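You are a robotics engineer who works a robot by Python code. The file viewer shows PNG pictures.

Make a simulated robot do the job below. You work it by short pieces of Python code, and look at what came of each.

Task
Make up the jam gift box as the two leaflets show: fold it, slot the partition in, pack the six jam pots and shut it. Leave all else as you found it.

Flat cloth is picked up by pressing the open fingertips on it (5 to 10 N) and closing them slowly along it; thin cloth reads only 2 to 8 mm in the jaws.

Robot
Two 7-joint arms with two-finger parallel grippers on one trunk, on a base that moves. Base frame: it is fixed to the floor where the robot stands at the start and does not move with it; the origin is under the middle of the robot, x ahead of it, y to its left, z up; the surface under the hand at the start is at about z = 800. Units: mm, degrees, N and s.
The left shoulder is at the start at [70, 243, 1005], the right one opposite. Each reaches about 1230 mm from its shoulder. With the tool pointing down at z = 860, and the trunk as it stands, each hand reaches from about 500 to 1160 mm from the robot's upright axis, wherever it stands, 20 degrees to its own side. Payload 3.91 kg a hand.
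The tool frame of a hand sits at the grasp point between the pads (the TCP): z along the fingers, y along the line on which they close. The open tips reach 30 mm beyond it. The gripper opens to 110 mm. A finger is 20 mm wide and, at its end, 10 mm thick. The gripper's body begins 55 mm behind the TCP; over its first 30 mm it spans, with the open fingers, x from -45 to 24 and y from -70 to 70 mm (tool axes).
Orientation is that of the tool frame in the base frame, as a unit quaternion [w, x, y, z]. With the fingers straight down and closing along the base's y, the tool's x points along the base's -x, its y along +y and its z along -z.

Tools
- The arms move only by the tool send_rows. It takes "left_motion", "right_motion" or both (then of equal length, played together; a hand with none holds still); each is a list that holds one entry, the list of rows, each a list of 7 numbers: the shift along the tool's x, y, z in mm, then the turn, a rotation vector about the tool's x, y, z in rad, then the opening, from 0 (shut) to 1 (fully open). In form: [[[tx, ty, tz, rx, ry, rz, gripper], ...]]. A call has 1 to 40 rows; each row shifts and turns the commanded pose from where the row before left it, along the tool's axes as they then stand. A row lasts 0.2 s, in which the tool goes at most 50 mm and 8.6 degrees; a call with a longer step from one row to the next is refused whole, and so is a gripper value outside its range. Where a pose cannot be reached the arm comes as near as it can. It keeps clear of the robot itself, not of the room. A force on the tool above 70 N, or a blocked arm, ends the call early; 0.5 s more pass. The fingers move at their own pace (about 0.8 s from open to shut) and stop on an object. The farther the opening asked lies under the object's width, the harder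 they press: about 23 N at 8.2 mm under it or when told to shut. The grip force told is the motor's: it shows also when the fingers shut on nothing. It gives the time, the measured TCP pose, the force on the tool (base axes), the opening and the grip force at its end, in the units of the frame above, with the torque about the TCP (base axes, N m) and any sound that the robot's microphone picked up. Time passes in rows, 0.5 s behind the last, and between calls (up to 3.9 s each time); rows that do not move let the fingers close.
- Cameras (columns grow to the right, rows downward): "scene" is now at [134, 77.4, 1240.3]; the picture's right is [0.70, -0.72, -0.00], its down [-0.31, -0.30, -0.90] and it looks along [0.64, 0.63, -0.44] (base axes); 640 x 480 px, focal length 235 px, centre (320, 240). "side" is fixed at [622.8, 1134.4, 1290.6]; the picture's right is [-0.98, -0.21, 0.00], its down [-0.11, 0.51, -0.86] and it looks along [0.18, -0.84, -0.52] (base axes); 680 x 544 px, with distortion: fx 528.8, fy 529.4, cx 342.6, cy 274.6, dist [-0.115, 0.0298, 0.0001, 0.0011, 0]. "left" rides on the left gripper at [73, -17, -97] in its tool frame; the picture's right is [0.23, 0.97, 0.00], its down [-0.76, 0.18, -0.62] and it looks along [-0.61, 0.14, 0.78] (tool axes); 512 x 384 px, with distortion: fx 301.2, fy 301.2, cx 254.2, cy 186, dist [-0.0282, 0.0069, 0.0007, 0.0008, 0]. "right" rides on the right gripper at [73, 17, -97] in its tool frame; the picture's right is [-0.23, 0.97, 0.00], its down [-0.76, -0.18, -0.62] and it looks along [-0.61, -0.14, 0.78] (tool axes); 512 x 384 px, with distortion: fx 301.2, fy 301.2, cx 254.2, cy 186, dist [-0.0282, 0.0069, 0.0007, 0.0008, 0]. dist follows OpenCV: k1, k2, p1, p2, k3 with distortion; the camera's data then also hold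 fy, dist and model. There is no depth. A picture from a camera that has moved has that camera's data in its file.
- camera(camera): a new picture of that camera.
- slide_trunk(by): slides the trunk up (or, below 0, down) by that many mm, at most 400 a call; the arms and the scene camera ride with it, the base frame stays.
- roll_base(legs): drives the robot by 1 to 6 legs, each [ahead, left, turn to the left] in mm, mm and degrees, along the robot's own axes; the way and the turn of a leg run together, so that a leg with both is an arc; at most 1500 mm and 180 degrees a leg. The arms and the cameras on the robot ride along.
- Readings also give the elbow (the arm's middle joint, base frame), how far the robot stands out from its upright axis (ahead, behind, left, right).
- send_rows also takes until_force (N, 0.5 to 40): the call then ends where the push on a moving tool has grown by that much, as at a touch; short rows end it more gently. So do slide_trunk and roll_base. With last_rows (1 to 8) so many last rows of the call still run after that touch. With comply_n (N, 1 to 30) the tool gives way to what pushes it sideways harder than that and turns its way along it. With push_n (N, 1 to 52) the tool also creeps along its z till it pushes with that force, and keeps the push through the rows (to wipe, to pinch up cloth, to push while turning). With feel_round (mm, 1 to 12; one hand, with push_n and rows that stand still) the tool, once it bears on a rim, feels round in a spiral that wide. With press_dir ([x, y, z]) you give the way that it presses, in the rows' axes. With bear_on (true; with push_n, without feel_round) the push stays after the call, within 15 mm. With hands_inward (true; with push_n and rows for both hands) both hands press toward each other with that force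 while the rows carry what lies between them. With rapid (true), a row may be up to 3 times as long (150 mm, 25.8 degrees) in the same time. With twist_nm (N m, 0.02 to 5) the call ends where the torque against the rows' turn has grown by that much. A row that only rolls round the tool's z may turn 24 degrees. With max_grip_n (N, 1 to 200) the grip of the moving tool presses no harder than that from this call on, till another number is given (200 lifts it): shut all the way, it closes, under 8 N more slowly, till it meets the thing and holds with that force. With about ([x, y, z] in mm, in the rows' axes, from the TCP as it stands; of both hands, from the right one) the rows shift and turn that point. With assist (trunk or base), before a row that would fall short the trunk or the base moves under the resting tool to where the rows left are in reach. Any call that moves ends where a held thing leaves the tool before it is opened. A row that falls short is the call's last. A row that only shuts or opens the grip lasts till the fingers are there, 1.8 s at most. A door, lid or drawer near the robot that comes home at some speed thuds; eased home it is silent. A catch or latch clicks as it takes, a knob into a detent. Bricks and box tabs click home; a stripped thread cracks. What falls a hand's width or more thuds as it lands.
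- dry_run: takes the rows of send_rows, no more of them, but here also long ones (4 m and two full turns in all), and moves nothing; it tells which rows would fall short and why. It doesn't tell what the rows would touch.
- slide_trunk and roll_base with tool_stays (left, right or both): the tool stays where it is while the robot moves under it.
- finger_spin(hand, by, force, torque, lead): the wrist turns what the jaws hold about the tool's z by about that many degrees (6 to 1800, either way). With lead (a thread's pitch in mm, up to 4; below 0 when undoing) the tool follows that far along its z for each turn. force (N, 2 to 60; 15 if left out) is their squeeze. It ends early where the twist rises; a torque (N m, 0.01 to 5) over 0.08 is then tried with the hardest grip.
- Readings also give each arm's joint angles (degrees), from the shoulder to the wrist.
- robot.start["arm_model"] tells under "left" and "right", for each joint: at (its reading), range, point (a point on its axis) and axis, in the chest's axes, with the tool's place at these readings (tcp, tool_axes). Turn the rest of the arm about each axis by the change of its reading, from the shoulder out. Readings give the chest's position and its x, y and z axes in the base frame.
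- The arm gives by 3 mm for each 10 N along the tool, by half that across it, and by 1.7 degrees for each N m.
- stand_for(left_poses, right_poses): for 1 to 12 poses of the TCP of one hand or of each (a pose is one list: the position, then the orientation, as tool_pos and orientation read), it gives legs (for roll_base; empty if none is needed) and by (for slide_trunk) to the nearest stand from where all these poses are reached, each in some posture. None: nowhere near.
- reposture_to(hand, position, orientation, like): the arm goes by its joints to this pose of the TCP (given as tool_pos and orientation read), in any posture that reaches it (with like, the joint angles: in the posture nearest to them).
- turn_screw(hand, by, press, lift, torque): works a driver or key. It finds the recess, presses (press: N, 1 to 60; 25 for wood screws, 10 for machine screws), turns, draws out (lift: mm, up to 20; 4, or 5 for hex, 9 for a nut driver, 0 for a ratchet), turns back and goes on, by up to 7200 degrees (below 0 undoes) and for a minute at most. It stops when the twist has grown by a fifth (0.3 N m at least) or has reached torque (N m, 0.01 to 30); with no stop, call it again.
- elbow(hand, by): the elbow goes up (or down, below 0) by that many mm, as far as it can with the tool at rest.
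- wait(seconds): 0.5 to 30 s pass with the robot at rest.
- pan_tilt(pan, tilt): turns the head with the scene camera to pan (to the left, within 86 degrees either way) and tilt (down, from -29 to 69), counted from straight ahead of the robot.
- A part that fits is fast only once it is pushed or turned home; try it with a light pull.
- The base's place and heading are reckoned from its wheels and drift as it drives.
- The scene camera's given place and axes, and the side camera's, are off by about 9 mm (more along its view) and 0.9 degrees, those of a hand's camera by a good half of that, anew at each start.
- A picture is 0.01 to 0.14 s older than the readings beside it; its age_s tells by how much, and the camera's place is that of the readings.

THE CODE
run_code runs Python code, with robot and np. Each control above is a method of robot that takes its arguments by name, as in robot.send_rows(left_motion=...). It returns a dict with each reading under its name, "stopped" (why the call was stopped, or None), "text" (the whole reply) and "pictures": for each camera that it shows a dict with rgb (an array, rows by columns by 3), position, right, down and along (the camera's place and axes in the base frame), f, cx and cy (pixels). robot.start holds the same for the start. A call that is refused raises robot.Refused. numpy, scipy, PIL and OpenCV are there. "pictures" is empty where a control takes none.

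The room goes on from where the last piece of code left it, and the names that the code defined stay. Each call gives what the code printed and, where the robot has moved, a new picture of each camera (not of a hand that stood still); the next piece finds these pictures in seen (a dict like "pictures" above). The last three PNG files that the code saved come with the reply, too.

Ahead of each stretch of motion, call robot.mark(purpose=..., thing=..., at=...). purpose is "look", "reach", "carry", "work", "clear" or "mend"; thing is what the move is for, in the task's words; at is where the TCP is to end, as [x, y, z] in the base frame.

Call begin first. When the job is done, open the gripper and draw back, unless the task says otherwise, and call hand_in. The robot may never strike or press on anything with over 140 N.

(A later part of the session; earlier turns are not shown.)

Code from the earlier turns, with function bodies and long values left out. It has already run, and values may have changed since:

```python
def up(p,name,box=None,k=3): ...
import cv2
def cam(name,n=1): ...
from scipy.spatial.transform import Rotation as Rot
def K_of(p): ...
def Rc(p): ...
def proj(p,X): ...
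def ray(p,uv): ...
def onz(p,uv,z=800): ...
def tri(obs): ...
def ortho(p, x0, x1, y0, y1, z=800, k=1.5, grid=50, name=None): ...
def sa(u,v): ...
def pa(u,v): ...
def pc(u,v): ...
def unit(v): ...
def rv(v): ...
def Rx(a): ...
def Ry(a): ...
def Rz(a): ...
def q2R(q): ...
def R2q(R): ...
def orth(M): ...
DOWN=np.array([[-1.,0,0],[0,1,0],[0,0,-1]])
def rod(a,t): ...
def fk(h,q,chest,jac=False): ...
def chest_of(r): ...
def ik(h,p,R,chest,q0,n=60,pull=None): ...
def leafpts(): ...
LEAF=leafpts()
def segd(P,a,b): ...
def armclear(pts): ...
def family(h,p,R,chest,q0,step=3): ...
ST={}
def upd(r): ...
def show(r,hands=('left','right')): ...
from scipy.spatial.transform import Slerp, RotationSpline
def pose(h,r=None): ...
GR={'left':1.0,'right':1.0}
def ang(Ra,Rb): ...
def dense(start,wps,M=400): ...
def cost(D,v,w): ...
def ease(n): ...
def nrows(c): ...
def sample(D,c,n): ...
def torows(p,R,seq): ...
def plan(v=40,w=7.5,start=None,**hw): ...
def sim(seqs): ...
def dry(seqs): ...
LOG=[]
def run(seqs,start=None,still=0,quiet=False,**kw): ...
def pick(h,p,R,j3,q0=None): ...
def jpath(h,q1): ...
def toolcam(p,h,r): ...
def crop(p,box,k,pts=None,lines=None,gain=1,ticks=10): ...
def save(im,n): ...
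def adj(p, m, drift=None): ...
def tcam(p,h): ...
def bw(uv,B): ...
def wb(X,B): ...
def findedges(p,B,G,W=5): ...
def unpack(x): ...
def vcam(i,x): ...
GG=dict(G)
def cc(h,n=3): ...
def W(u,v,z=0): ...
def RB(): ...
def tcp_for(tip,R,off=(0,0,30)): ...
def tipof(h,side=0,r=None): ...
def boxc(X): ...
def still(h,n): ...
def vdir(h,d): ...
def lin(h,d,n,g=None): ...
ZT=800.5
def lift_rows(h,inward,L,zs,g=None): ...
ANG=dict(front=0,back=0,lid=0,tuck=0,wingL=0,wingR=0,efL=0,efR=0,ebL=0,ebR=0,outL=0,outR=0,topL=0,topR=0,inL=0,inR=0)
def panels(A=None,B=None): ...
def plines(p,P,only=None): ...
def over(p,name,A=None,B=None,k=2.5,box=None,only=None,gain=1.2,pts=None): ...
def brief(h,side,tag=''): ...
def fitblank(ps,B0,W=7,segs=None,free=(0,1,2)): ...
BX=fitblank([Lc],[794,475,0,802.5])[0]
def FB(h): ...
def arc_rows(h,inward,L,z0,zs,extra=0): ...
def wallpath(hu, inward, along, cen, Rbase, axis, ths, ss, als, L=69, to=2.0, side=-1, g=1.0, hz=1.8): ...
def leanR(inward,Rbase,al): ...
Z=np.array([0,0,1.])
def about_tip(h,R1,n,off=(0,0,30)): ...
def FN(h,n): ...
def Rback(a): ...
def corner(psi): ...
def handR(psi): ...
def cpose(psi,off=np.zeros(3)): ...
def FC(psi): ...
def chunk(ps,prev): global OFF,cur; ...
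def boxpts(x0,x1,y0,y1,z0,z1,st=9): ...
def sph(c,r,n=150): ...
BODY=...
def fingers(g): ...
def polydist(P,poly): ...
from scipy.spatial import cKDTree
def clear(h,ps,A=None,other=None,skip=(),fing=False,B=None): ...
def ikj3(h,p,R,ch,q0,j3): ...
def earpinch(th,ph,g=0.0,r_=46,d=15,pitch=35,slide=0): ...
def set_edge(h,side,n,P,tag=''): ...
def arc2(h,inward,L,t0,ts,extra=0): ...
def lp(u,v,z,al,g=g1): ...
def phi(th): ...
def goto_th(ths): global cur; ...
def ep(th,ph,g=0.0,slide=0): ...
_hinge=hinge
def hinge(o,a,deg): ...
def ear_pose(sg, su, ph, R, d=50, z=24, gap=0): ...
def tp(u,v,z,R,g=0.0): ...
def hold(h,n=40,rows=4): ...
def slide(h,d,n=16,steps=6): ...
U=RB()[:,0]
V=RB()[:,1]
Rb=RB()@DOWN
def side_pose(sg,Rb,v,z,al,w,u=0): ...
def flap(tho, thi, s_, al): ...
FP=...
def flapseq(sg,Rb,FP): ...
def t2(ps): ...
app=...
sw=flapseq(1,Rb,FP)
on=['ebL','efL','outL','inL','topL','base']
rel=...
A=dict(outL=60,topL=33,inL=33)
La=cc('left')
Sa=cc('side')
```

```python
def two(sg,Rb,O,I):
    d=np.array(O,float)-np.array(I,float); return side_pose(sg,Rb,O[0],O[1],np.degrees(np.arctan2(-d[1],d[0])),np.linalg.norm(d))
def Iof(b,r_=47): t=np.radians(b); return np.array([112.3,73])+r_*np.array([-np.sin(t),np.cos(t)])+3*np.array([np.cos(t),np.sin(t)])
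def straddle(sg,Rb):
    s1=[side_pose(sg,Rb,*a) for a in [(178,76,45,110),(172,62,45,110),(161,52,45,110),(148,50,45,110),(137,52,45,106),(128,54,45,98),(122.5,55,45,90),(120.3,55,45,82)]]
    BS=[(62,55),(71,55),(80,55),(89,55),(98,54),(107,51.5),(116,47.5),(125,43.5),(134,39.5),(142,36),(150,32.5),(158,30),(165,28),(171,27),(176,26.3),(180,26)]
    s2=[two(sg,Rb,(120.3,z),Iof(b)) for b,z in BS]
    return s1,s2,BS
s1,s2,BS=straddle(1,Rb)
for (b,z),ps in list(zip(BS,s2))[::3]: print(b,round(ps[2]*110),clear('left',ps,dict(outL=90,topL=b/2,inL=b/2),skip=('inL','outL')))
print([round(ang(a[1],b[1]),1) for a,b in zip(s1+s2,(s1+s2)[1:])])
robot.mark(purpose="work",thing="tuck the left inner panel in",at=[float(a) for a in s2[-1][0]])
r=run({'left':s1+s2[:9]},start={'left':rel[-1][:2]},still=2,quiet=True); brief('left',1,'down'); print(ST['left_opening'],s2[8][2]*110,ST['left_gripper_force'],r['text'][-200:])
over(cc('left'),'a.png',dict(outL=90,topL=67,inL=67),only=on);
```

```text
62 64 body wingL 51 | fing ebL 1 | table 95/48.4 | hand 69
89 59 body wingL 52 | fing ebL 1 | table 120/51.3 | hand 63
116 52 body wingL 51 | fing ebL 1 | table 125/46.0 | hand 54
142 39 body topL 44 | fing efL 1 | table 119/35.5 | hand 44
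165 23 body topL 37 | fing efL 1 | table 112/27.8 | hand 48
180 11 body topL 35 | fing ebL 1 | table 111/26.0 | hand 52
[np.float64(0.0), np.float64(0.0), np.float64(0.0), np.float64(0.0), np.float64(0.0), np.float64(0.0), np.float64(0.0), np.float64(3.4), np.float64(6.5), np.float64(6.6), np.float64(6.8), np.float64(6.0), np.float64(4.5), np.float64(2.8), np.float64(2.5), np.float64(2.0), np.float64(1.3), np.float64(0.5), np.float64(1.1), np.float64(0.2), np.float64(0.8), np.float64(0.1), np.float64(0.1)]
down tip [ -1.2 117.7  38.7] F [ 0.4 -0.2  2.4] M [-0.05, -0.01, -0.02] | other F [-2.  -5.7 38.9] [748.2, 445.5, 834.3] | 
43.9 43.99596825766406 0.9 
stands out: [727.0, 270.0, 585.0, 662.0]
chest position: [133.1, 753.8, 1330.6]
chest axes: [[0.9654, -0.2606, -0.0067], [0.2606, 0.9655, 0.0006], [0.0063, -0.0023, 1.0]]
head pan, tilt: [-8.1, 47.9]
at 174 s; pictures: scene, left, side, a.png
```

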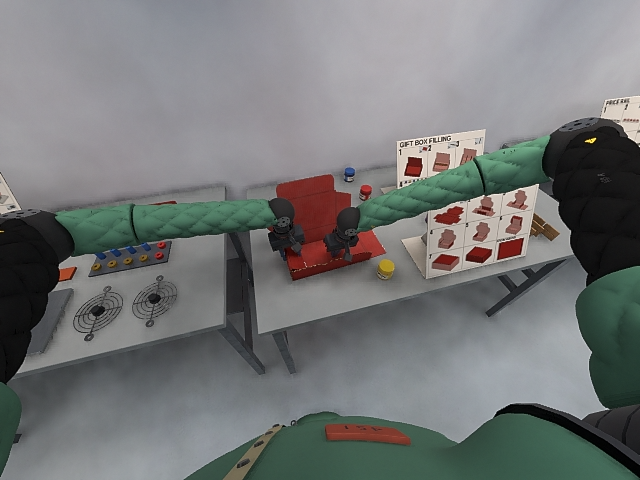

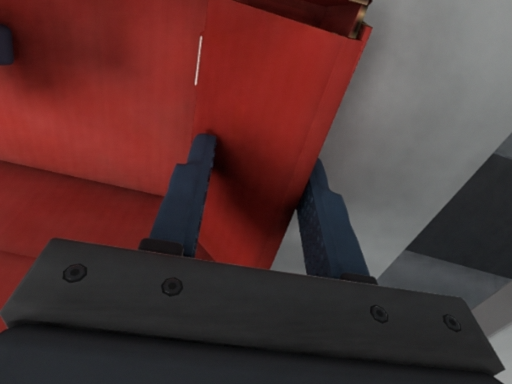

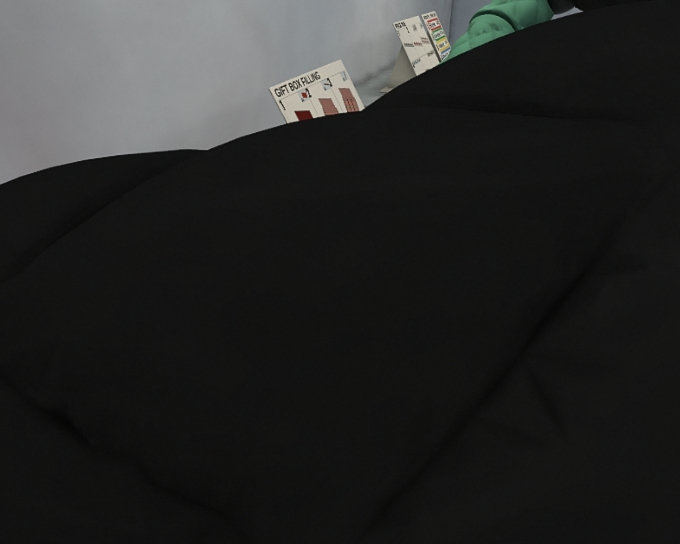

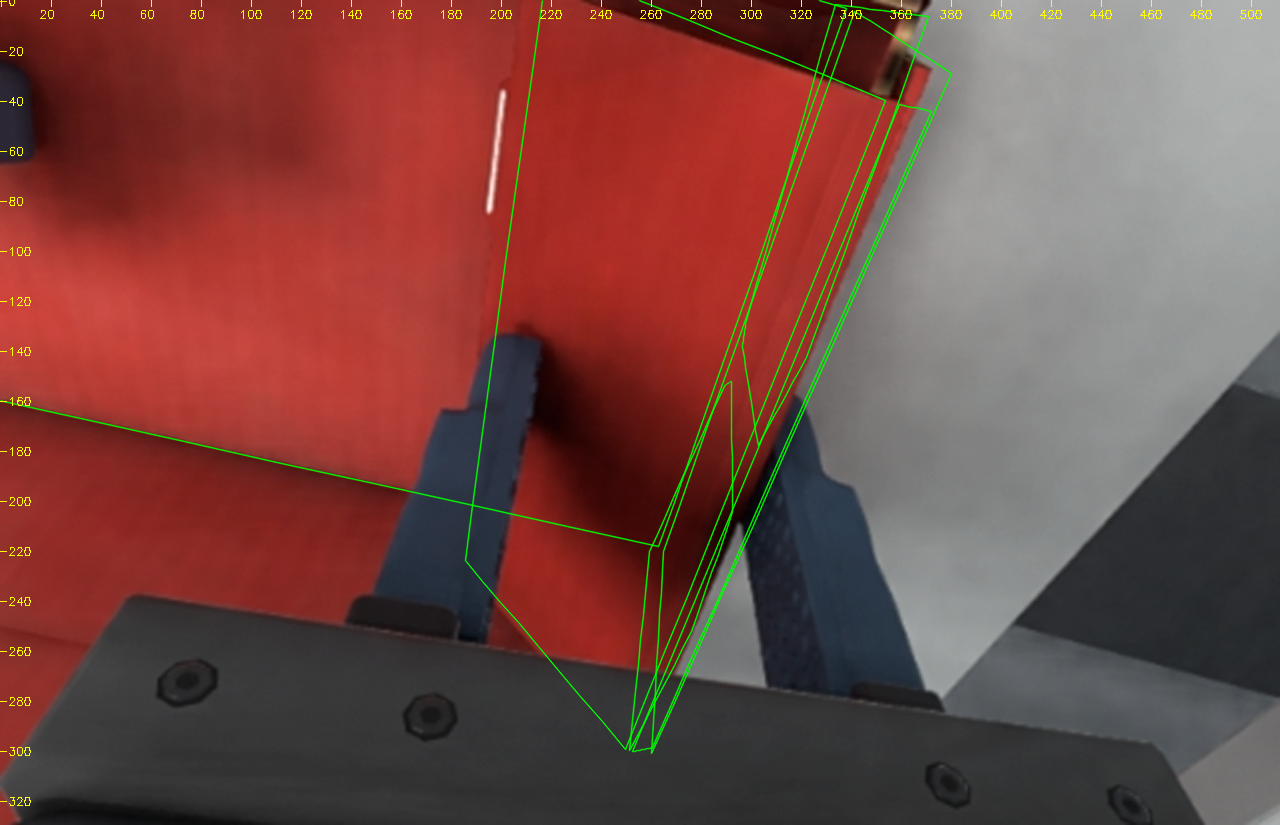

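```python
fin=[(p+V*1.5,R,g) for p,R,g in s2[9:]]
last=fin[-1]; fin+=[(last[0]-Z*3,last[1],0.04),(last[0]-Z*5,last[1],0.0)]
r=run({'left':fin},start={'left':s2[8][:2]},still=4); brief('left',1,'shut')
over(cc('left'),'a.png',dict(outL=90,topL=90,inL=90),only=on);
```

```text
t 176.7 stopped: None
  left p [784.1, 621.6, 858.4] z [-0.002, 0.0, -1.0] y [0.088, 0.996, -0.0] F [0.0, -0.4, 17.5] M [0.01, -0.19, 0.1] open 8.6 g 23.8
     q [73.6, 32.5, -100.6, 105.7, 70.6, -75.5, 87.1] elb [759.9, 1105.2, 1188.0] leafclear 399
  right p [748.2, 445.6, 834.3] z [0.211, 0.122, -0.97] y [0.054, 0.989, 0.136] F [-1.7, -4.3, 38.2] M [-0.09, 0.19, 0.03] open 0.0 g 17.9
     q [87.8, 40.0, -123.4, 110.3, -115.6, 46.4, -109.8] elb [461.9, 79.3, 1291.8] leafclear 93
  >> left joints allow a turn about the tool's z of: [260.0, -90.0]
   miss left [-0.8 -1.9  6.9] 0.12
shut tip [ -0.7 118.7  27.9] F [ 0.  -0.4 17.5] M [0.01, -0.19, 0.1] | other F [-1.3 -4.4 38.2] [748.2, 445.6, 834.3] |
at 177 s; pictures: scene, left, side, a.png
```

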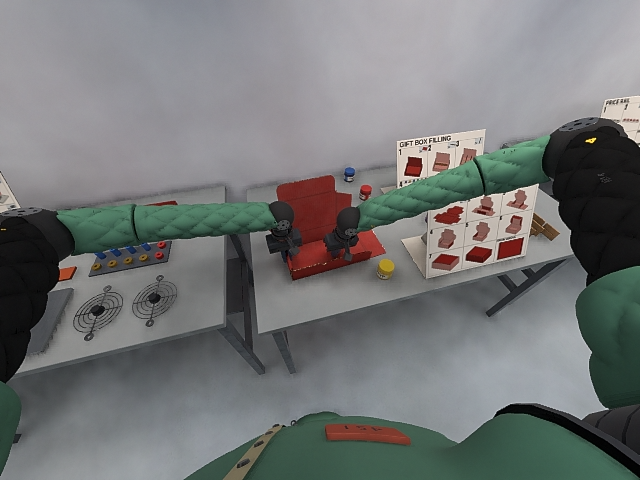

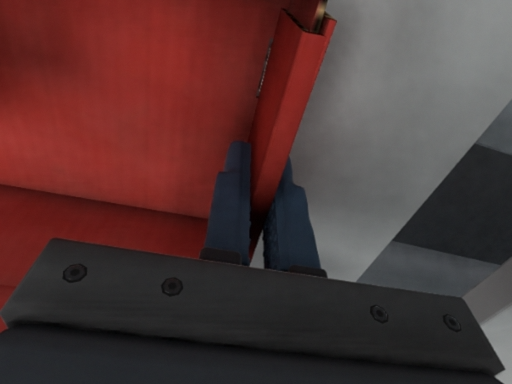

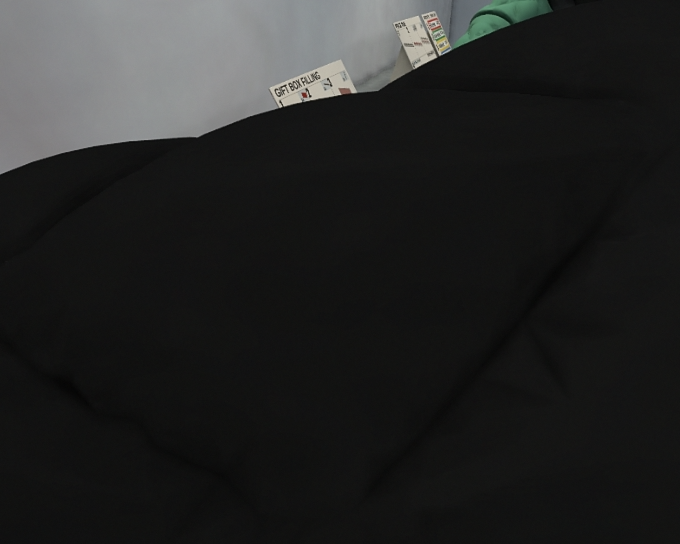

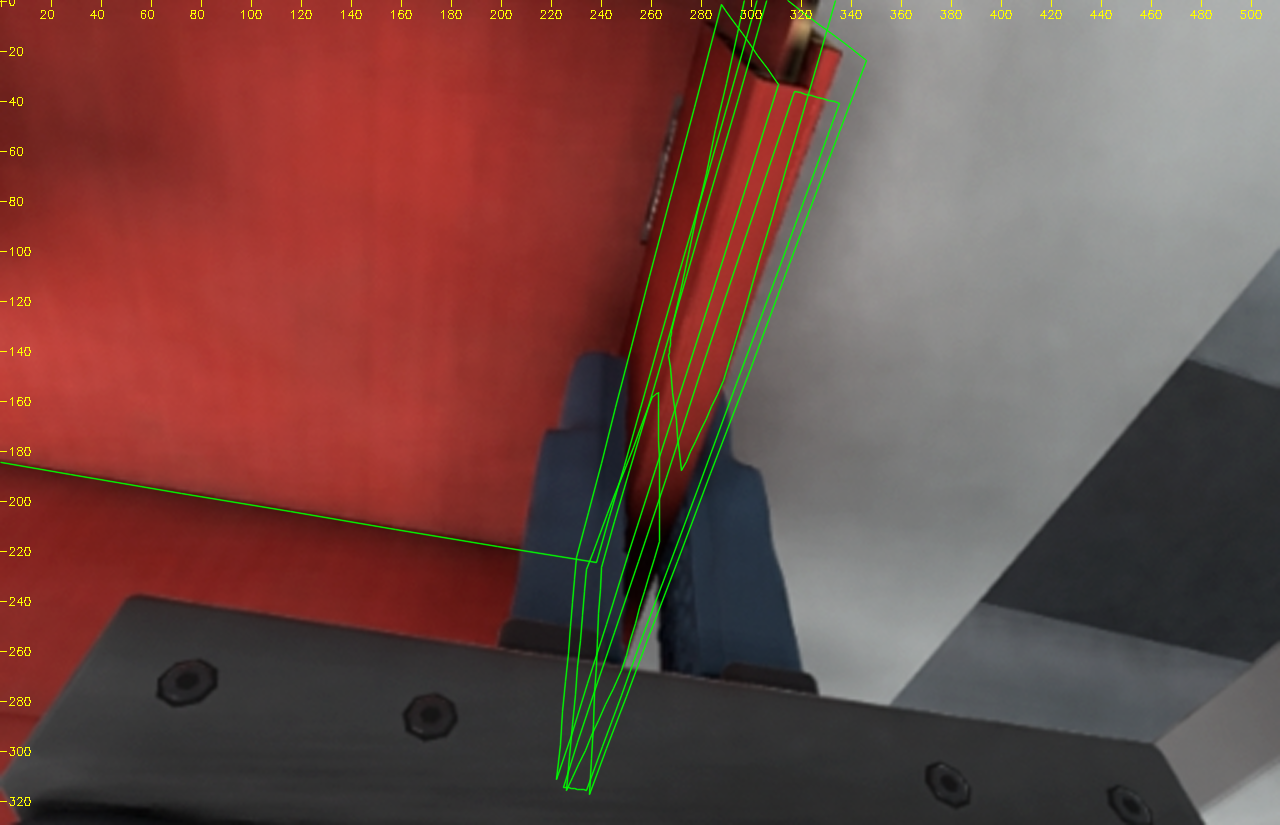

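```python
print(r['text']); print([k for k in r.keys()])
for L_ in LOG[-4:]: print([l for l in L_['text'].split('\n') if 'sound' in l or 'click' in l or 'heard' in l])
La=cc('left',6); save(crop(La,(220,0,360,150),8,gain=1.6),'a.png')
```

```text
time: 176.7
left_tool_pos: [784.1, 621.6, 858.4]
left_orientation: [-0.001, 0.044, 0.999, 0.0]
left_ft_force: [0.0, -0.4, 17.5]
left_mean force: [0.89, -0.68, 17.04]
left_moment: [0.01, -0.19, 0.1]
left_opening: 8.6
left_gripper_force: 23.8
left_joint angles: [73.6, 32.5, -100.6, 105.7, 70.6, -75.5, 87.1]
left_elbow: [759.9, 1105.2, 1188.0]
right_tool_pos: [748.2, 445.6, 834.3]
right_orientation: [0.104, 0.034, 0.992, 0.065]
right_ft_force: [-1.7, -4.3, 38.2]
right_mean force: [-2.26, -4.15, 38.21]
right_still pressing with: 38
right_moment: [-0.09, 0.19, 0.03]
right_opening: 0.0
right_gripper_force: 17.9
right_joint angles: [87.8, 40.0, -123.4, 110.3, -115.6, 46.4, -109.8]
right_elbow: [461.9, 79.3, 1291.8]
left joints allow a turn about the tool's z of: [260.0, -90.0]
trunk travel left (down, up): [-776.0, 164.0]
robot x, y, heading: [125.1, 757.6, -14.7]
stands out: [726.0, 270.0, 584.0, 662.0]
chest position: [131.0, 753.4, 1328.7]
chest axes: [[0.9655, -0.2604, -0.0057], [0.2604, 0.9655, 0.0007], [0.0053, -0.0022, 1.0]]
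head pan, tilt: [-8.1, 47.9]
['stopped', 'text', 'time', 'left_tool_pos', 'left_orientation', 'left_ft_force', 'left_mean force', 'left_moment', 'left_opening', 'left_gripper_force', 'left_joint angles', 'left_elbow', 'right_tool_pos', 'right_orientation', 'right_ft_force', 'right_mean force', 'right_still pressing with', 'right_moment', 'right_opening', 'right_gripper_force', 'right_joint angles', 'right_elbow', "left joints allow a turn about the tool's z of", 'trunk travel left (down, up)', 'robot x, y, heading', 'stands out', 'chest position', 'chest axes', 'head pan, tilt', 'pictures']
[]
[]
[]
[]
at 177 s; pictures: a.png
```

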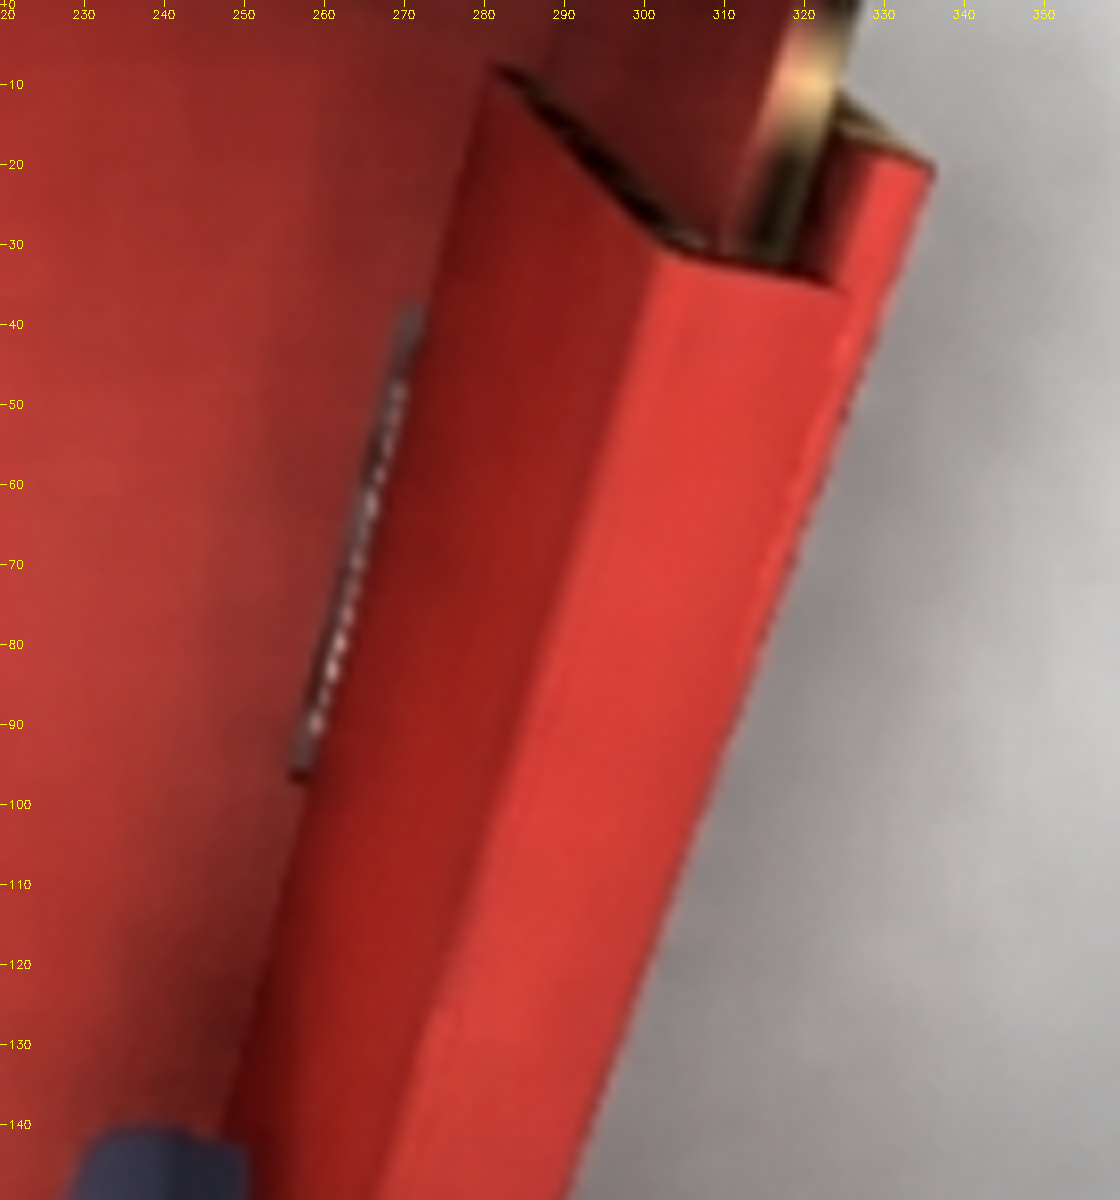

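```python
robot.mark(purpose="clear",thing="left side wall",at=[784,622,859])
r=upd(robot.send_rows(left_motion=[lin('left',[0,0,6],2,0.0)+lin('left',[0,0,0],4,0.33)])); GR['left']=0.33; show(r,['left'])
La=cc('left',4); save(crop(La,(160,0,420,270),4,gain=1.5),'a.png')
```

```text
t 179.1 stopped: None
  left p [784.6, 623.4, 856.9] z [-0.002, 0.0, -1.0] y [0.088, 0.996, -0.0] F [0.0, -0.1, -0.2] M [-0.01, -0.01, 0.0] open 36.4 g 0.0
     q [73.5, 32.8, -100.5, 106.0, 70.5, -75.5, 87.2] elb [759.7, 1107.5, 1189.0] leafclear 401
  >> left joints allow a turn about the tool's z of: [260.0, -90.0]
at 179 s; pictures: scene, left, side, a.png
```

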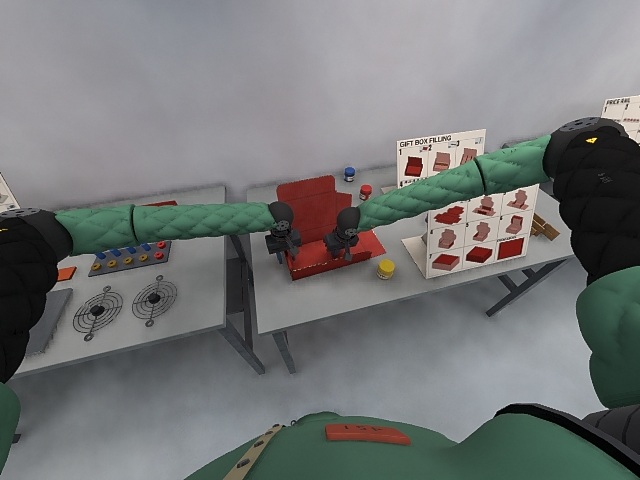

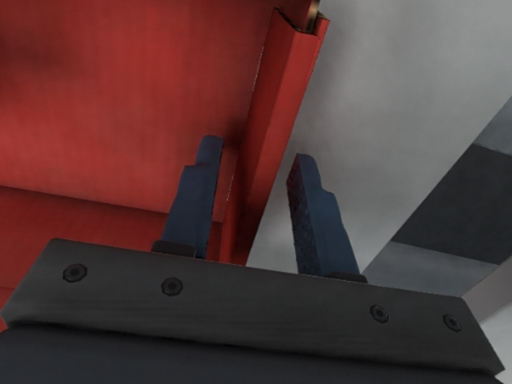

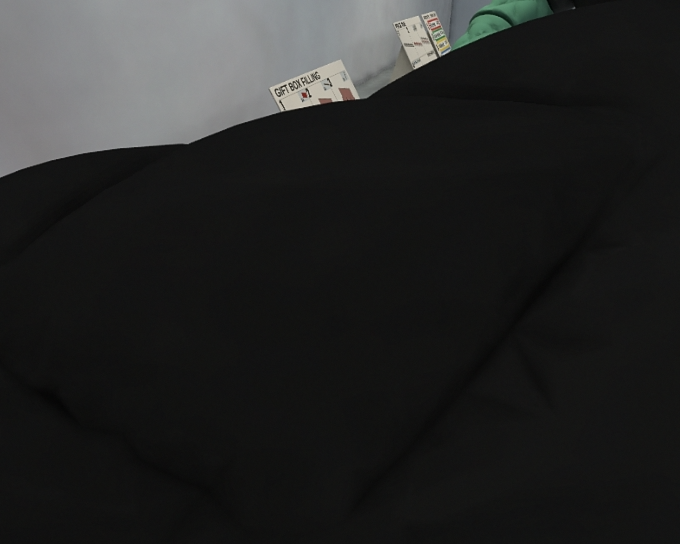

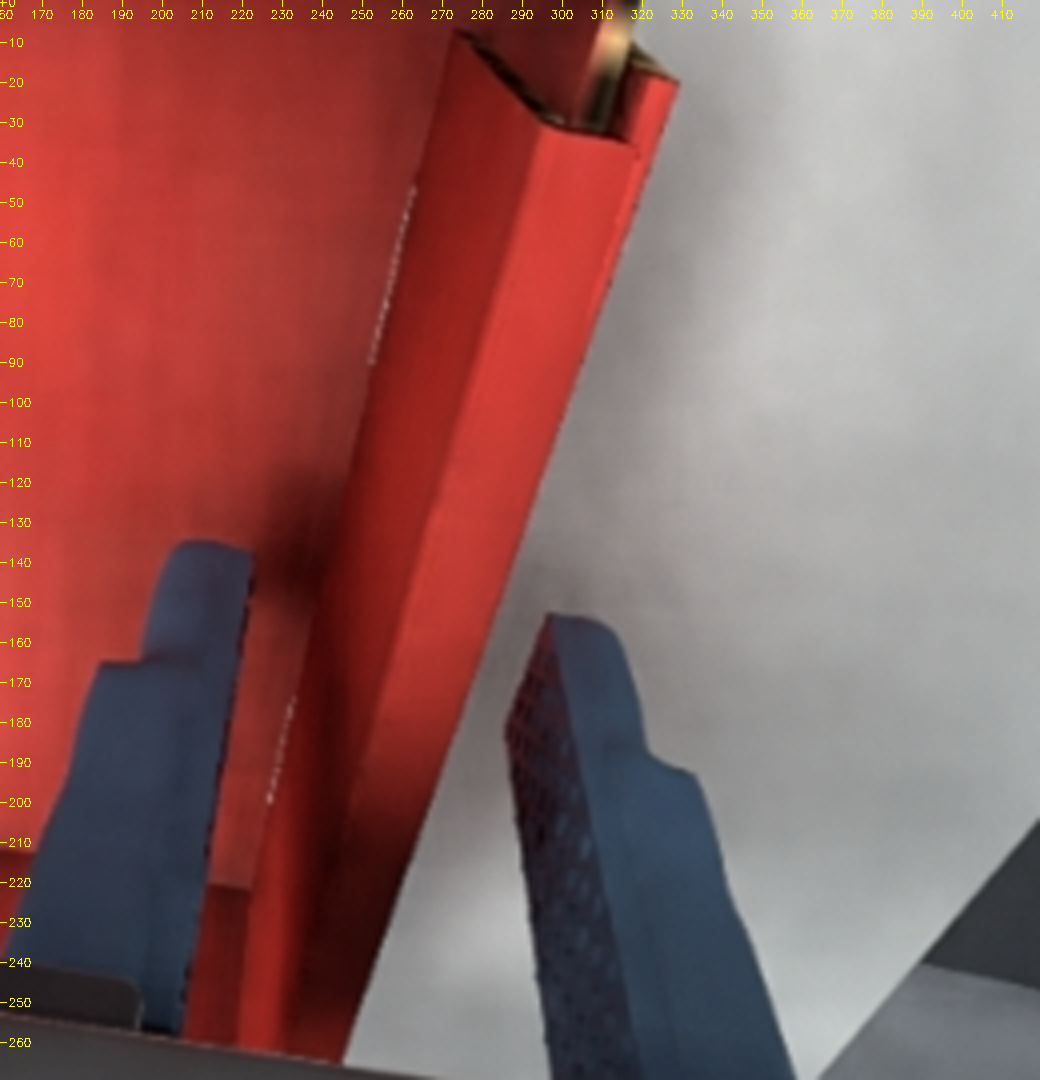

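```python
hinge=_hinge; GG['v2']=192; GG['ve']=182.5
ANG.update(front=87,back=86,ebL=90,efL=90,outL=90,topL=90,inL=90)
BX_old=BX.copy()
def setbox(B):
    global BX,U,V,Rb
    BX=np.array([B[0],B[1],B[2],802.]); U=RB()[:,0]; V=RB()[:,1]; Rb=RB()@DOWN
FPTS=np.vstack([boxpts(-10,10,-10,10,10,30,3),boxpts(-12,12,-14,14,-55,10,3)])-[0,0,30]
def ear_pose(sg,su,ph,R,d=50,z=24,gap=0):
    t=np.radians(ph); l=sg*V*np.cos(t)-su*U*np.sin(t); n=su*U*np.cos(t)+sg*V*np.sin(t)
    H=W(su*75.3,sg*112.5,z); off=FPTS@R.T; dd=d+off@l; m=(z+off[:,2]<np.interp(dd,[0,45,70],[67,64,52]))&(dd<70)
    tip=H+l*d+n*(1.5+gap-(off[m]@n).min()); return (tcp_for(tip,R),R,0.0)
for B in [(790,612,-5),(790,612,-15),(800,605,-25)]:
    setbox(B); print('BOX',B)
    REr=RB()@Ry(-22)@Rx(14)@DOWN
    ks=[('back ear',ear_pose(-1,1,0,REr,z=34,gap=6)),('front ear',ear_pose(-1,-1,0,REr,gap=6)),('pick',side_pose(-1,Rb,275,12,32,110)),('sweep',flapseq(-1,Rb,FP)[5]),('strad',side_pose(-1,Rb,172,62,45,110))]
    for n,ps in ks:
        out=[]
        for j3 in (-144,-125):
            q,e,pts=ikj3('right',ps[0],ps[1],chest_of(ST),[90,35,-125,100,-90,50,-140],j3); out.append(f"j3 {j3}: j5-7 {q[4:]} clear {armclear(pts):.0f}")
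        print('  ',n,' | '.join(out),'hand-leaf',round(cKDTree(LEAF).query(BODY['right']@ps[1].T+ps[0])[0].min()))
setbox(BX_old)
```

```text
BOX (790, 612, -5)
   back ear j3 -144: j5-7 [-109.9   18.5 -104.2] clear 119 | j3 -125: j5-7 [-111.    32.6 -116.4] clear 76 hand-leaf 198
   front ear j3 -144: j5-7 [-147.5   32.7  -75.2] clear 141 | j3 -125: j5-7 [-138.5   42.2  -95.8] clear 133 hand-leaf 185
   pick j3 -144: j5-7 [ -34.3   29.6 -178.4] clear 13 | j3 -125: j5-7 [ -57.8   38.9 -162.5] clear -5 hand-leaf 74
   sweep j3 -144: j5-7 [ -19.5   30.6 -189.4] clear 35 | j3 -125: j5-7 [ -45.8   37.8 -169.7] clear 16 hand-leaf 75
   strad j3 -144: j5-7 [  -6.7   27.9 -197.6] clear 70 | j3 -125: j5-7 [ -39.1   33.4 -172.2] clear 46 hand-leaf 118
BOX (790, 612, -15)
   back ear j3 -144: j5-7 [-125.6   24.3  -81.3] clear 113 | j3 -125: j5-7 [-122.2   37.1  -98.1] clear 76 hand-leaf 184
   front ear j3 -144: j5-7 [-153.1   41.7  -58.4] clear 167 | j3 -125: j5-7 [-146.2   50.3  -78.6] clear 158 hand-leaf 207
   pick j3 -144: j5-7 [ -49.    21.3 -158. ] clear 21 | j3 -125: j5-7 [ -70.6   32.5 -143.6] clear 16 hand-leaf 55
   sweep j3 -144: j5-7 [ -28.7   20.3 -175. ] clear 37 | j3 -125: j5-7 [ -57.9   29.4 -152.3] clear 29 hand-leaf 61
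   strad j3 -144: j5-7 [  -8.2   16.7 -190.8] clear 72 | j3 -125: j5-7 [ -51.1   24.  -155.1] clear 57 hand-leaf 110
BOX (800, 605, -25)
   back ear j3 -144: j5-7 [-132.5   30.3  -66.6] clear 111 | j3 -125: j5-7 [-129.1   42.2  -83.7] clear 80 hand-leaf 178
   front ear j3 -144: j5-7 [-153.9   49.2  -44.6] clear 182 | j3 -125: j5-7 [-149.4   57.9  -64.4] clear 169 hand-leaf 229
   pick j3 -144: j5-7 [ -74.3   15.7 -126.5] clear 46 | j3 -125: j5-7 [ -87.    28.3 -121. ] clear 43 hand-leaf 63
   sweep j3 -144: j5-7 [ -50.5   11.5 -147.7] clear 60 | j3 -125: j5-7 [ -76.5   23.2 -128.3] clear 56 hand-leaf 73
   strad j3 -144: j5-7 [ -12.8    6.2 -180.7] clear 85 | j3 -125: j5-7 [ -73.3   17.1 -127.6] clear 75 hand-leaf 116
at 179 s; pictures: none, as the robot has not moved
```

```python
def cmdpose(h):
    p,R=pose(h); F=np.array(ST[h+'_ft_force']); return p-F*0.3,R
pw=tcp_for(W(0,114.2,24),Rb)
robot.mark(purpose="reach",thing="left side wall, to hold the box",at=[float(a) for a in pw])
r=run({'left':[(pw,Rb,0.2),(pw,Rb,0.1),(pw,Rb,0.0)]},still=3,quiet=True); print(ST['left_opening'],ST['left_gripper_force'],FB('left'),boxc(tipof('left')))
pr0,Rr0=pose('right')
robot.mark(purpose="clear",thing="gift box floor",at=[float(a) for a in pr0+Z*24])
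r=run(plan(right=[(pr0+Z*24,Rr0,0.0)],v=14,start={'right':cmdpose('right')}),start={'right':cmdpose('right')},quiet=True); print(pose('right')[0]-pr0,FB('right'),FB('left'))
Bn=np.array([795,608,-18.]); B0_=BX[:3].copy(); rel_=(RB().T@(pose('left')[0]-W(0,0,0)),RB().T@pose('left')[1])
def held(B,dz=0,tilt=0,piv=(0,118.3,0)):
    Rk=Rz(B[2]); T=Rx(tilt); pv=np.array(piv,float)
    return (np.array([B[0],B[1],ZT+dz])+Rk@(pv+T@(rel_[0]-pv)),Rk@T@rel_[1],0.0)
Bs=[B0_+(Bn-B0_)*a for a in ease(9)]
for B in Bs[::2]: print(clear('right',(*pose('right'),0.0),B=[*B,802],other=held(B)))
```

```text
8.7 18.8 [-0.2 -0.4  2.1] [ -0.9 113.5  25.7]
[-1.9 -0.3 18.8] [-0.5  0.5 -1.2] [1.  1.4 2.4]
body front 33 | fing base 17 | table 92/20.1 | hand 55
body front 37 | fing base 17 | table 92/20.1 | hand 76
body front 43 | fing outR 17 | table 92/20.1 | hand 111
body front 48 | fing outR 17 | table 92/20.1 | hand 142
body front 51 | fing outR 17 | table 92/20.1 | hand 154
at 182 s; pictures: scene, right, left, side
```

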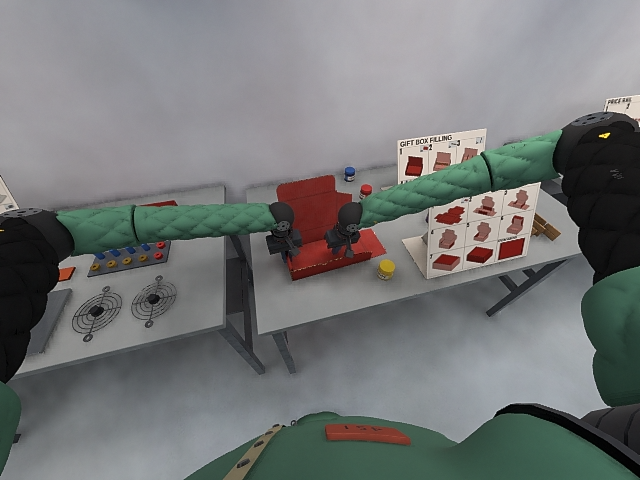

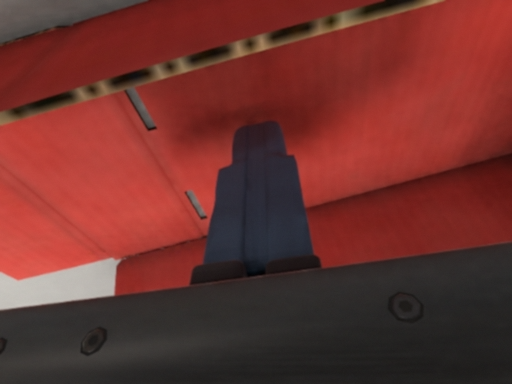

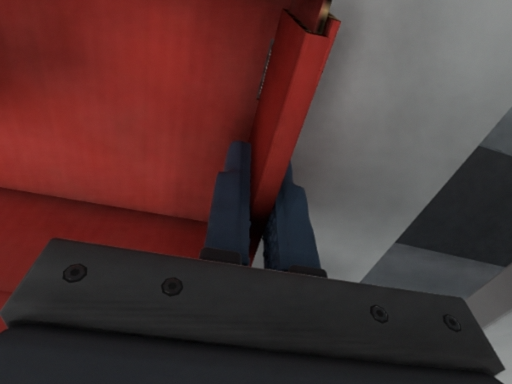

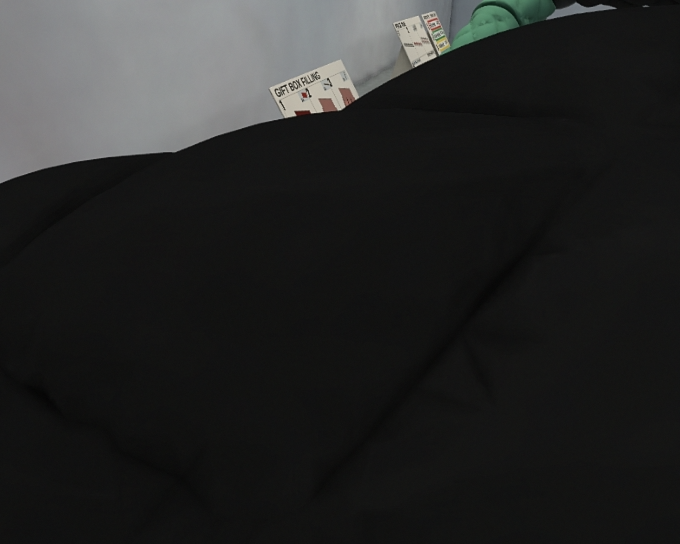

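```python
sq=[held(B,dz=0.8) for B in Bs]
robot.mark(purpose="carry",thing="gift box, away from the leaflet",at=[float(a) for a in sq[-1][0]])
r=run({'left':sq},quiet=True); print(FB('left'),ST['left_moment'])
robot.mark(purpose="work",thing="hold the gift box down",at=[float(a) for a in sq[-1][0]])
hold('left',13,4); show(ST|{'pictures':0},['left'])
setbox(Bn)
Rb_=cc('right'); Lb=cc('left')
b2=fitblank([Rb_],[*Bn,801],segs=('a','b','ui','vi')); print(b2)
print('left tip',boxc(tipof('left')))
save(np.vstack([over(Rb_,None,k=2.2),over(Lb,None,k=2.2)]),'a.png')
```

```text
[-0.6 -0.4  0.3] [-0.03, 0.02, -0.01]
t 185.3 stopped: None
  left p [830.9, 716.2, 855.2] z [-0.004, 0.003, -1.0] y [0.31, 0.951, 0.001] F [-3.5, 2.2, 13.5] M [0.03, -0.09, -0.01] open 8.7 g 19.3
     q [74.4, 41.6, -101.5, 106.6, 71.6, -72.8, 66.0] elb [736.2, 1186.5, 1207.9] leafclear 503
  >> left joints allow a turn about the tool's z of: [240.0, -110.0]
(array([797.2, 607.9, -18.4, 801. ]), 26, np.float64(0.25943886354512385))
left tip [  0.6 114.   24.7]
at 185 s; pictures: scene, left, side, a.png
```

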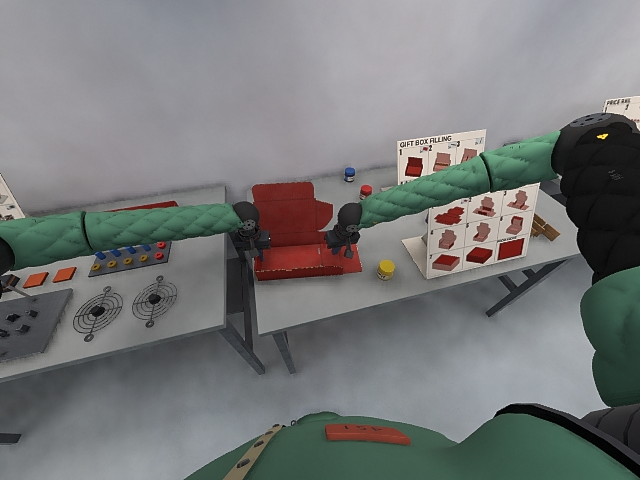

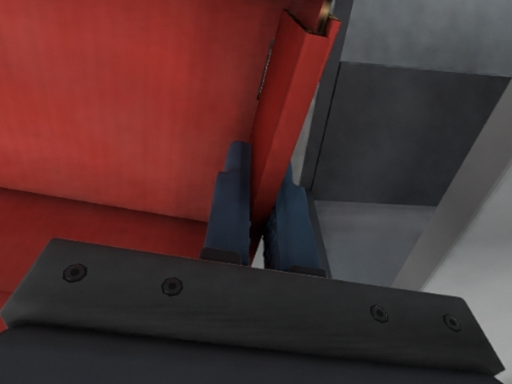

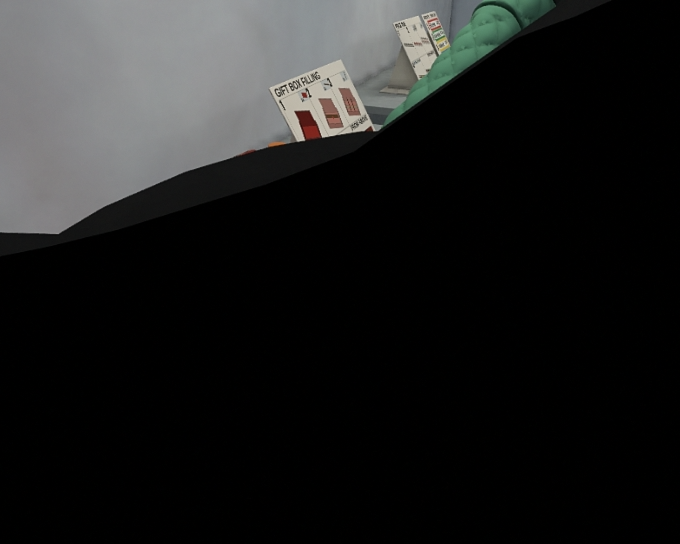

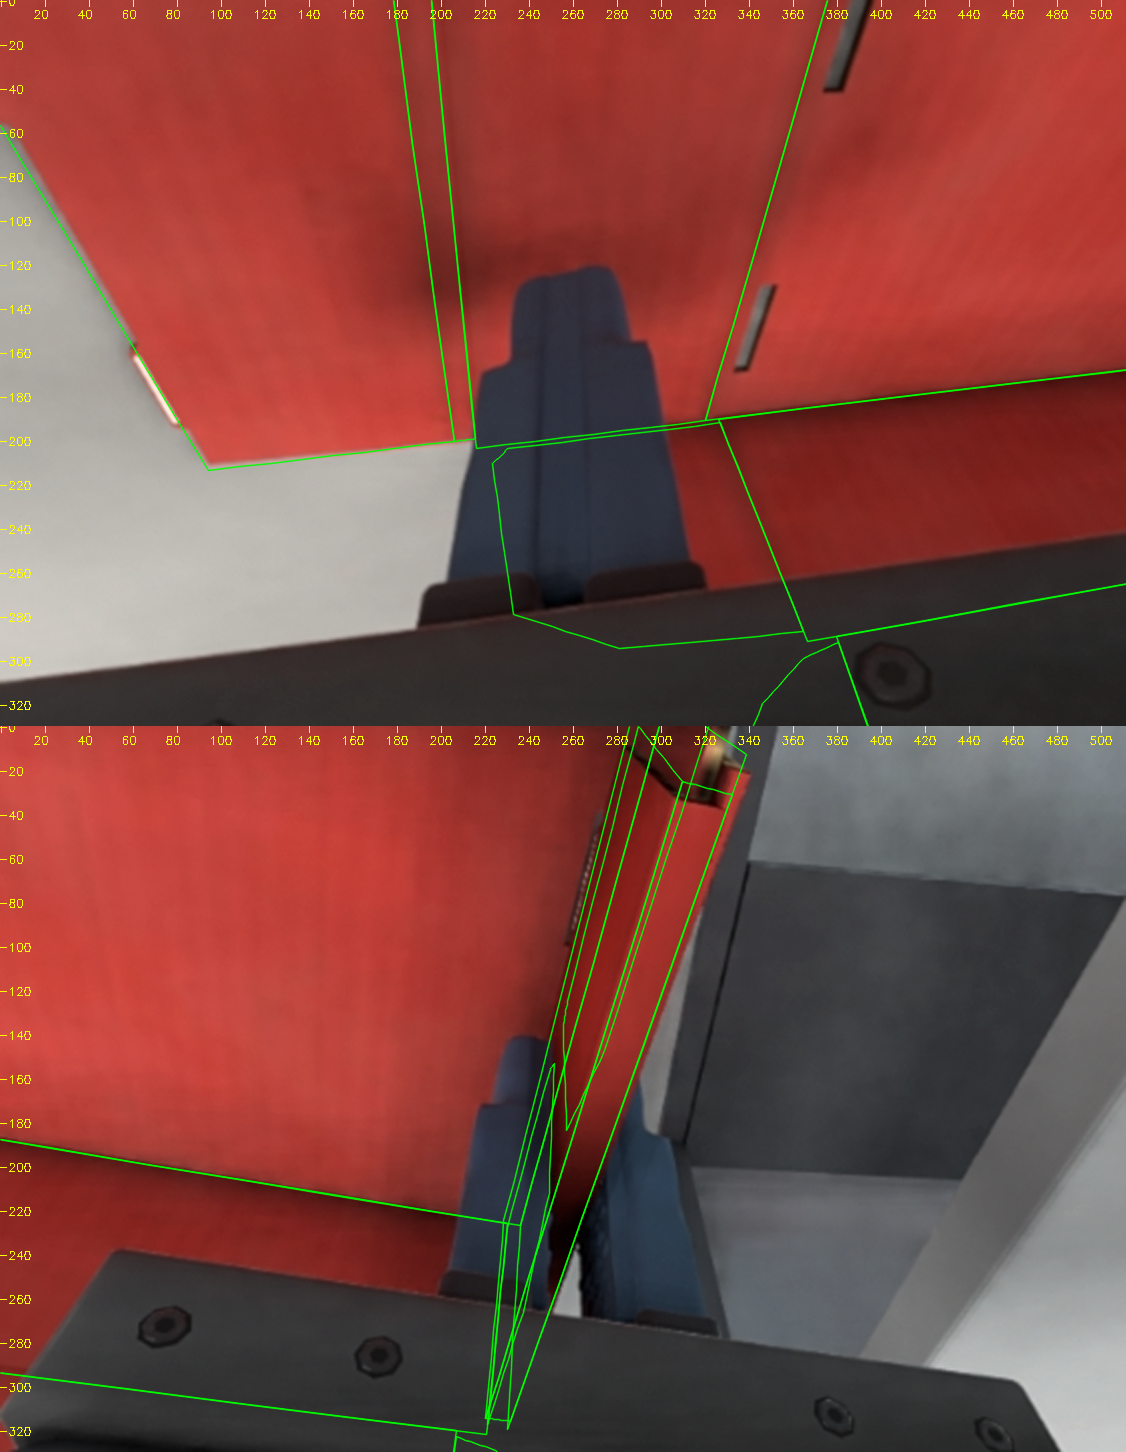

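```python
setbox([796.7,608,-18.3])
RE1=RB()@Ry(-22)@Rx(16)@DOWN; RE2=RB()@Ry(-10)@Rx(22)@DOWN
app=plan(right=[tp(45,-203,30,RE1),tp(92,-208,34,RE1),tp(112,-188,34,RE1),ear_pose(-1,1,0,RE1,z=34,gap=6)],v=25)['right']
PH=[1,10,22,35,48,61,74,87,99,109,117,123,126]
sw1=[ear_pose(-1,1,a,RE1,z=np.interp(a,[0,70],[34,27])) for a in PH]
for ps in app[::2]: print('app',boxc(ps[0]+ps[1]@[0,0,30]),clear('right',ps))
for a,ps in list(zip(PH,sw1))[::2]: print(a,boxc(ps[0]+ps[1]@[0,0,30]),clear('right',ps,dict(ebR=a),skip=('ebR',)))
rt=plan(right=[tp(22,-127,28,RE1),tp(0,-170,32,RE2),tp(-50,-208,32,RE2),tp(-93,-206,30,RE2),tp(-103,-180,28,RE2),ear_pose(-1,-1,0,RE2,z=28,gap=7)],v=25,start={'right':sw1[-1][:2]})['right']
sw2=[ear_pose(-1,-1,a,RE2,z=28) for a in PH]
for ps in rt[::2]: print('rt',boxc(ps[0]+ps[1]@[0,0,30]),clear('right',ps,dict(ebR=90),skip=('ebR',)))
for a,ps in list(zip(PH,sw2))[::3]: print(a,boxc(ps[0]+ps[1]@[0,0,30]),clear('right',ps,dict(ebR=87,efR=a),skip=('efR',)))
sim({'right':app+sw1+rt+sw2})
def potclear(h,seq,c=(616,324)):
    m=1e9
    for p,R,g in seq:
        P=np.vstack([BODY[h],fingers(g)])@R.T+p; m=min(m,np.hypot(np.clip(np.hypot(P[:,0]-c[0],P[:,1]-c[1])-29,0,None),np.clip(P[:,2]-858,0,None)).min())
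    return round(m)
print('pot',potclear('right',app+sw1+rt+sw2))
```

```text
app [  11.4 -169.4   22.9] body front 52 | fing outR 16 | table 89/19.2 | hand 161
app [  28.2 -190.2   26.5] body wingR 57 | fing inR 18 | table 84/21.3 | hand 189
app [  67.5 -209.3   32.5] body wingR 39 | fing ebR 16 | table 82/26.2 | hand 213
app [ 108.6 -195.4   34. ] body wingR -1 | fing ebR 10 | table 83/27.7 | hand 201
app [ 108.5 -168.    34. ] body wingR -1 | fing ebR 4 | table 83/27.7 | hand 173
1 [ 100.  -162.9   33.9] body wingR -1 | fing wingR 17 | table 83/27.6 | hand 167
22 [  80.2 -168.4   31.8] body wingR 11 | fing outR 22 | table 81/25.5 | hand 172
48 [  52.2 -161.5   29.2] body wingR 36 | fing outR 20 | table 79/22.9 | hand 165
74 [  31.3 -140.3   27. ] body efR 37 | fing outR 18 | table 76/20.7 | hand 144
99 [  24.  -116.8   27. ] body efR 38 | fing outR 18 | table 76/20.7 | hand 120
117 [  24.5 -102.1   27. ] body front 34 | fing base 18 | table 76/20.7 | hand 106
126 [ 26.5 -94.5  27. ] body front 33 | fing base 18 | table 76/20.7 | hand 98
rt [  25.9 -100.5   27.1] body front 33 | fing base 18 | table 77/20.8 | hand 104
rt [  21.  -129.7   28.1] body efR 41 | fing outR 19 | table 78/21.8 | hand 134
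rt [  -0.8 -171.1   32. ] body efR 65 | fing outR 24 | table 80/26.6 | hand 185
rt [ -37.  -201.9   32. ] body efR 65 | fing inR 24 | table 80/26.6 | hand 216
rt [ -83.  -210.6   30.9] body efR 73 | fing efR 17 | table 79/25.5 | hand 231
rt [-103.3 -177.6   28. ] body efR 62 | fing efR 16 | table 76/22.6 | hand 205
rt [ -94.3 -162.5   28. ] body efR 54 | fing efR 7 | table 76/22.6 | hand 188
1 [ -86.3 -162.7   28. ] body efR 53 | fing outR 23 | table 76/22.6 | hand 186
35 [ -58.4 -161.7   28. ] body efR 54 | fing outR 20 | table 76/22.6 | hand 178
74 [ -30.8 -138.7   28. ] body front 49 | fing outR 20 | table 76/22.6 | hand 153
109 [ -23.6 -109.2   28. ] body front 41 | fing ebR 18 | table 76/22.6 | hand 123
126 [-25.8 -95.5  28. ] body front 36 | fing base 20 | table 76/22.6 | hand 110
 sim right 49 rows q [  83.6   40.2 -118.   113.9 -119.2   40.7  -92.9] elb [ 461.    75.2 1263.2] minclear 49 err 0.0
pot 23
at 185 s; pictures: none, as the robot has not moved
```

```python
RE1=RB()@Ry(-27)@Rx(25)@DOWN
a0=ear_pose(-1,1,0,RE1,z=39,gap=5); t0=boxc(a0[0]+a0[1]@[0,0,30]); print(t0)
app=plan(right=[tp(45,-203,33,RE1),tp(88,-207,39,RE1),tp(t0[0]+1,-190,39,RE1),a0],v=25)['right']
sw1=[ear_pose(-1,1,a,Slerp([0,1],Rot.from_matrix([RE1,RE2]))(np.clip((a-25)/95,0,1)).as_matrix(),z=np.interp(a,[0,70],[39,27])) for a in PH]
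for ps in app[-6:]: print('app',boxc(ps[0]+ps[1]@[0,0,30]),clear('right',ps))
for a,ps in list(zip(PH,sw1))[::3]: print(a,boxc(ps[0]+ps[1]@[0,0,30]),clear('right',ps,dict(ebR=a),skip=('ebR',)))
rt=plan(right=[tp(22,-127,28,RE2),tp(0,-170,32,RE2),tp(-50,-208,32,RE2),tp(-93,-206,30,RE2),tp(-103,-180,28,RE2),ear_pose(-1,-1,0,RE2,z=28,gap=7)],v=25,start={'right':sw1[-1][:2]})['right']
sim({'right':app+sw1+rt+sw2}); print('pot',potclear('right',app+sw1+rt+sw2))
```

```text
[ 105.8 -162.5   39. ]
app [  65.  -208.4   36.6] body wingR 56 | fing ebR 16 | table 69/28.3 | hand 228
app [  86.8 -207.4   39. ] body wingR 36 | fing ebR 14 | table 71/30.7 | hand 227
app [ 104.3 -194.4   39. ] body wingR 16 | fing ebR 7 | table 71/30.7 | hand 215
app [ 108.5 -178.8   39. ] body wingR 7 | fing ebR 6 | table 71/30.7 | hand 199
app [ 107.3 -167.8   39. ] body wingR 6 | fing ebR 3 | table 71/30.7 | hand 188
app [ 105.8 -162.5   39. ] body wingR 7 | fing ebR 1 | table 71/30.7 | hand 183
1 [ 100.  -162.9   38.8] body wingR 12 | fing wingR 26 | table 71/30.5 | hand 183
35 [  64.4 -165.9   33. ] body wingR 35 | fing outR 22 | table 67/25.0 | hand 185
74 [  30.9 -139.    27. ] body efR 43 | fing outR 17 | table 68/20.1 | hand 156
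109 [  23.7 -108.7   27. ] body wingR 39 | fing outR 18 | table 74/21.2 | hand 123
126 [ 26.4 -94.8  27. ] body wingR 31 | fing base 19 | table 75/21.6 | hand 109
 sim right 50 rows q [  83.3   40.3 -117.6  113.9 -119.2   41.   -93.1] elb [ 459.8   74.5 1261. ] minclear 38 err 0.0
pot 23
at 185 s; pictures: none, as the robot has not moved
```

```python
robot.mark(purpose="work",thing="fold in the right back ear",at=[float(a) for a in sw1[-1][0]])
r=run({'right':app+sw1},still=1,quiet=True); brief('right',0,'ear in'); Ra=cc('right',1)
robot.mark(purpose="reach",thing="right front ear",at=[float(a) for a in rt[-1][0]])
r=run({'right':rt},start={'right':sw1[-1][:2]},quiet=True); brief('right',0,'at front ear'); Rb_=cc('right')
on=['ebR','back','base','front','efR']
save(np.vstack([over(Ra,None,dict(ebR=125),k=2.2,only=on),over(Rb_,None,dict(ebR=87),k=2.2,only=on)]),'a.png')
```

```text
ear in tip [ 25.4 -95.6  28.4] F [ 0.6 -1.5  0.3] M [-0.05, 0.02, -0.01] | other F [-2.   1.8 12.3] [831.0, 716.2, 855.5] | 
at front ear tip [ -96.4 -163.3   28.6] F [-0.1 -1.1  0.2] M [0.03, 0.01, 0.01] | other F [-2.4  1.8 12.3] [831.1, 715.8, 855.3] |
at 194 s; pictures: scene, right, side, a.png
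```

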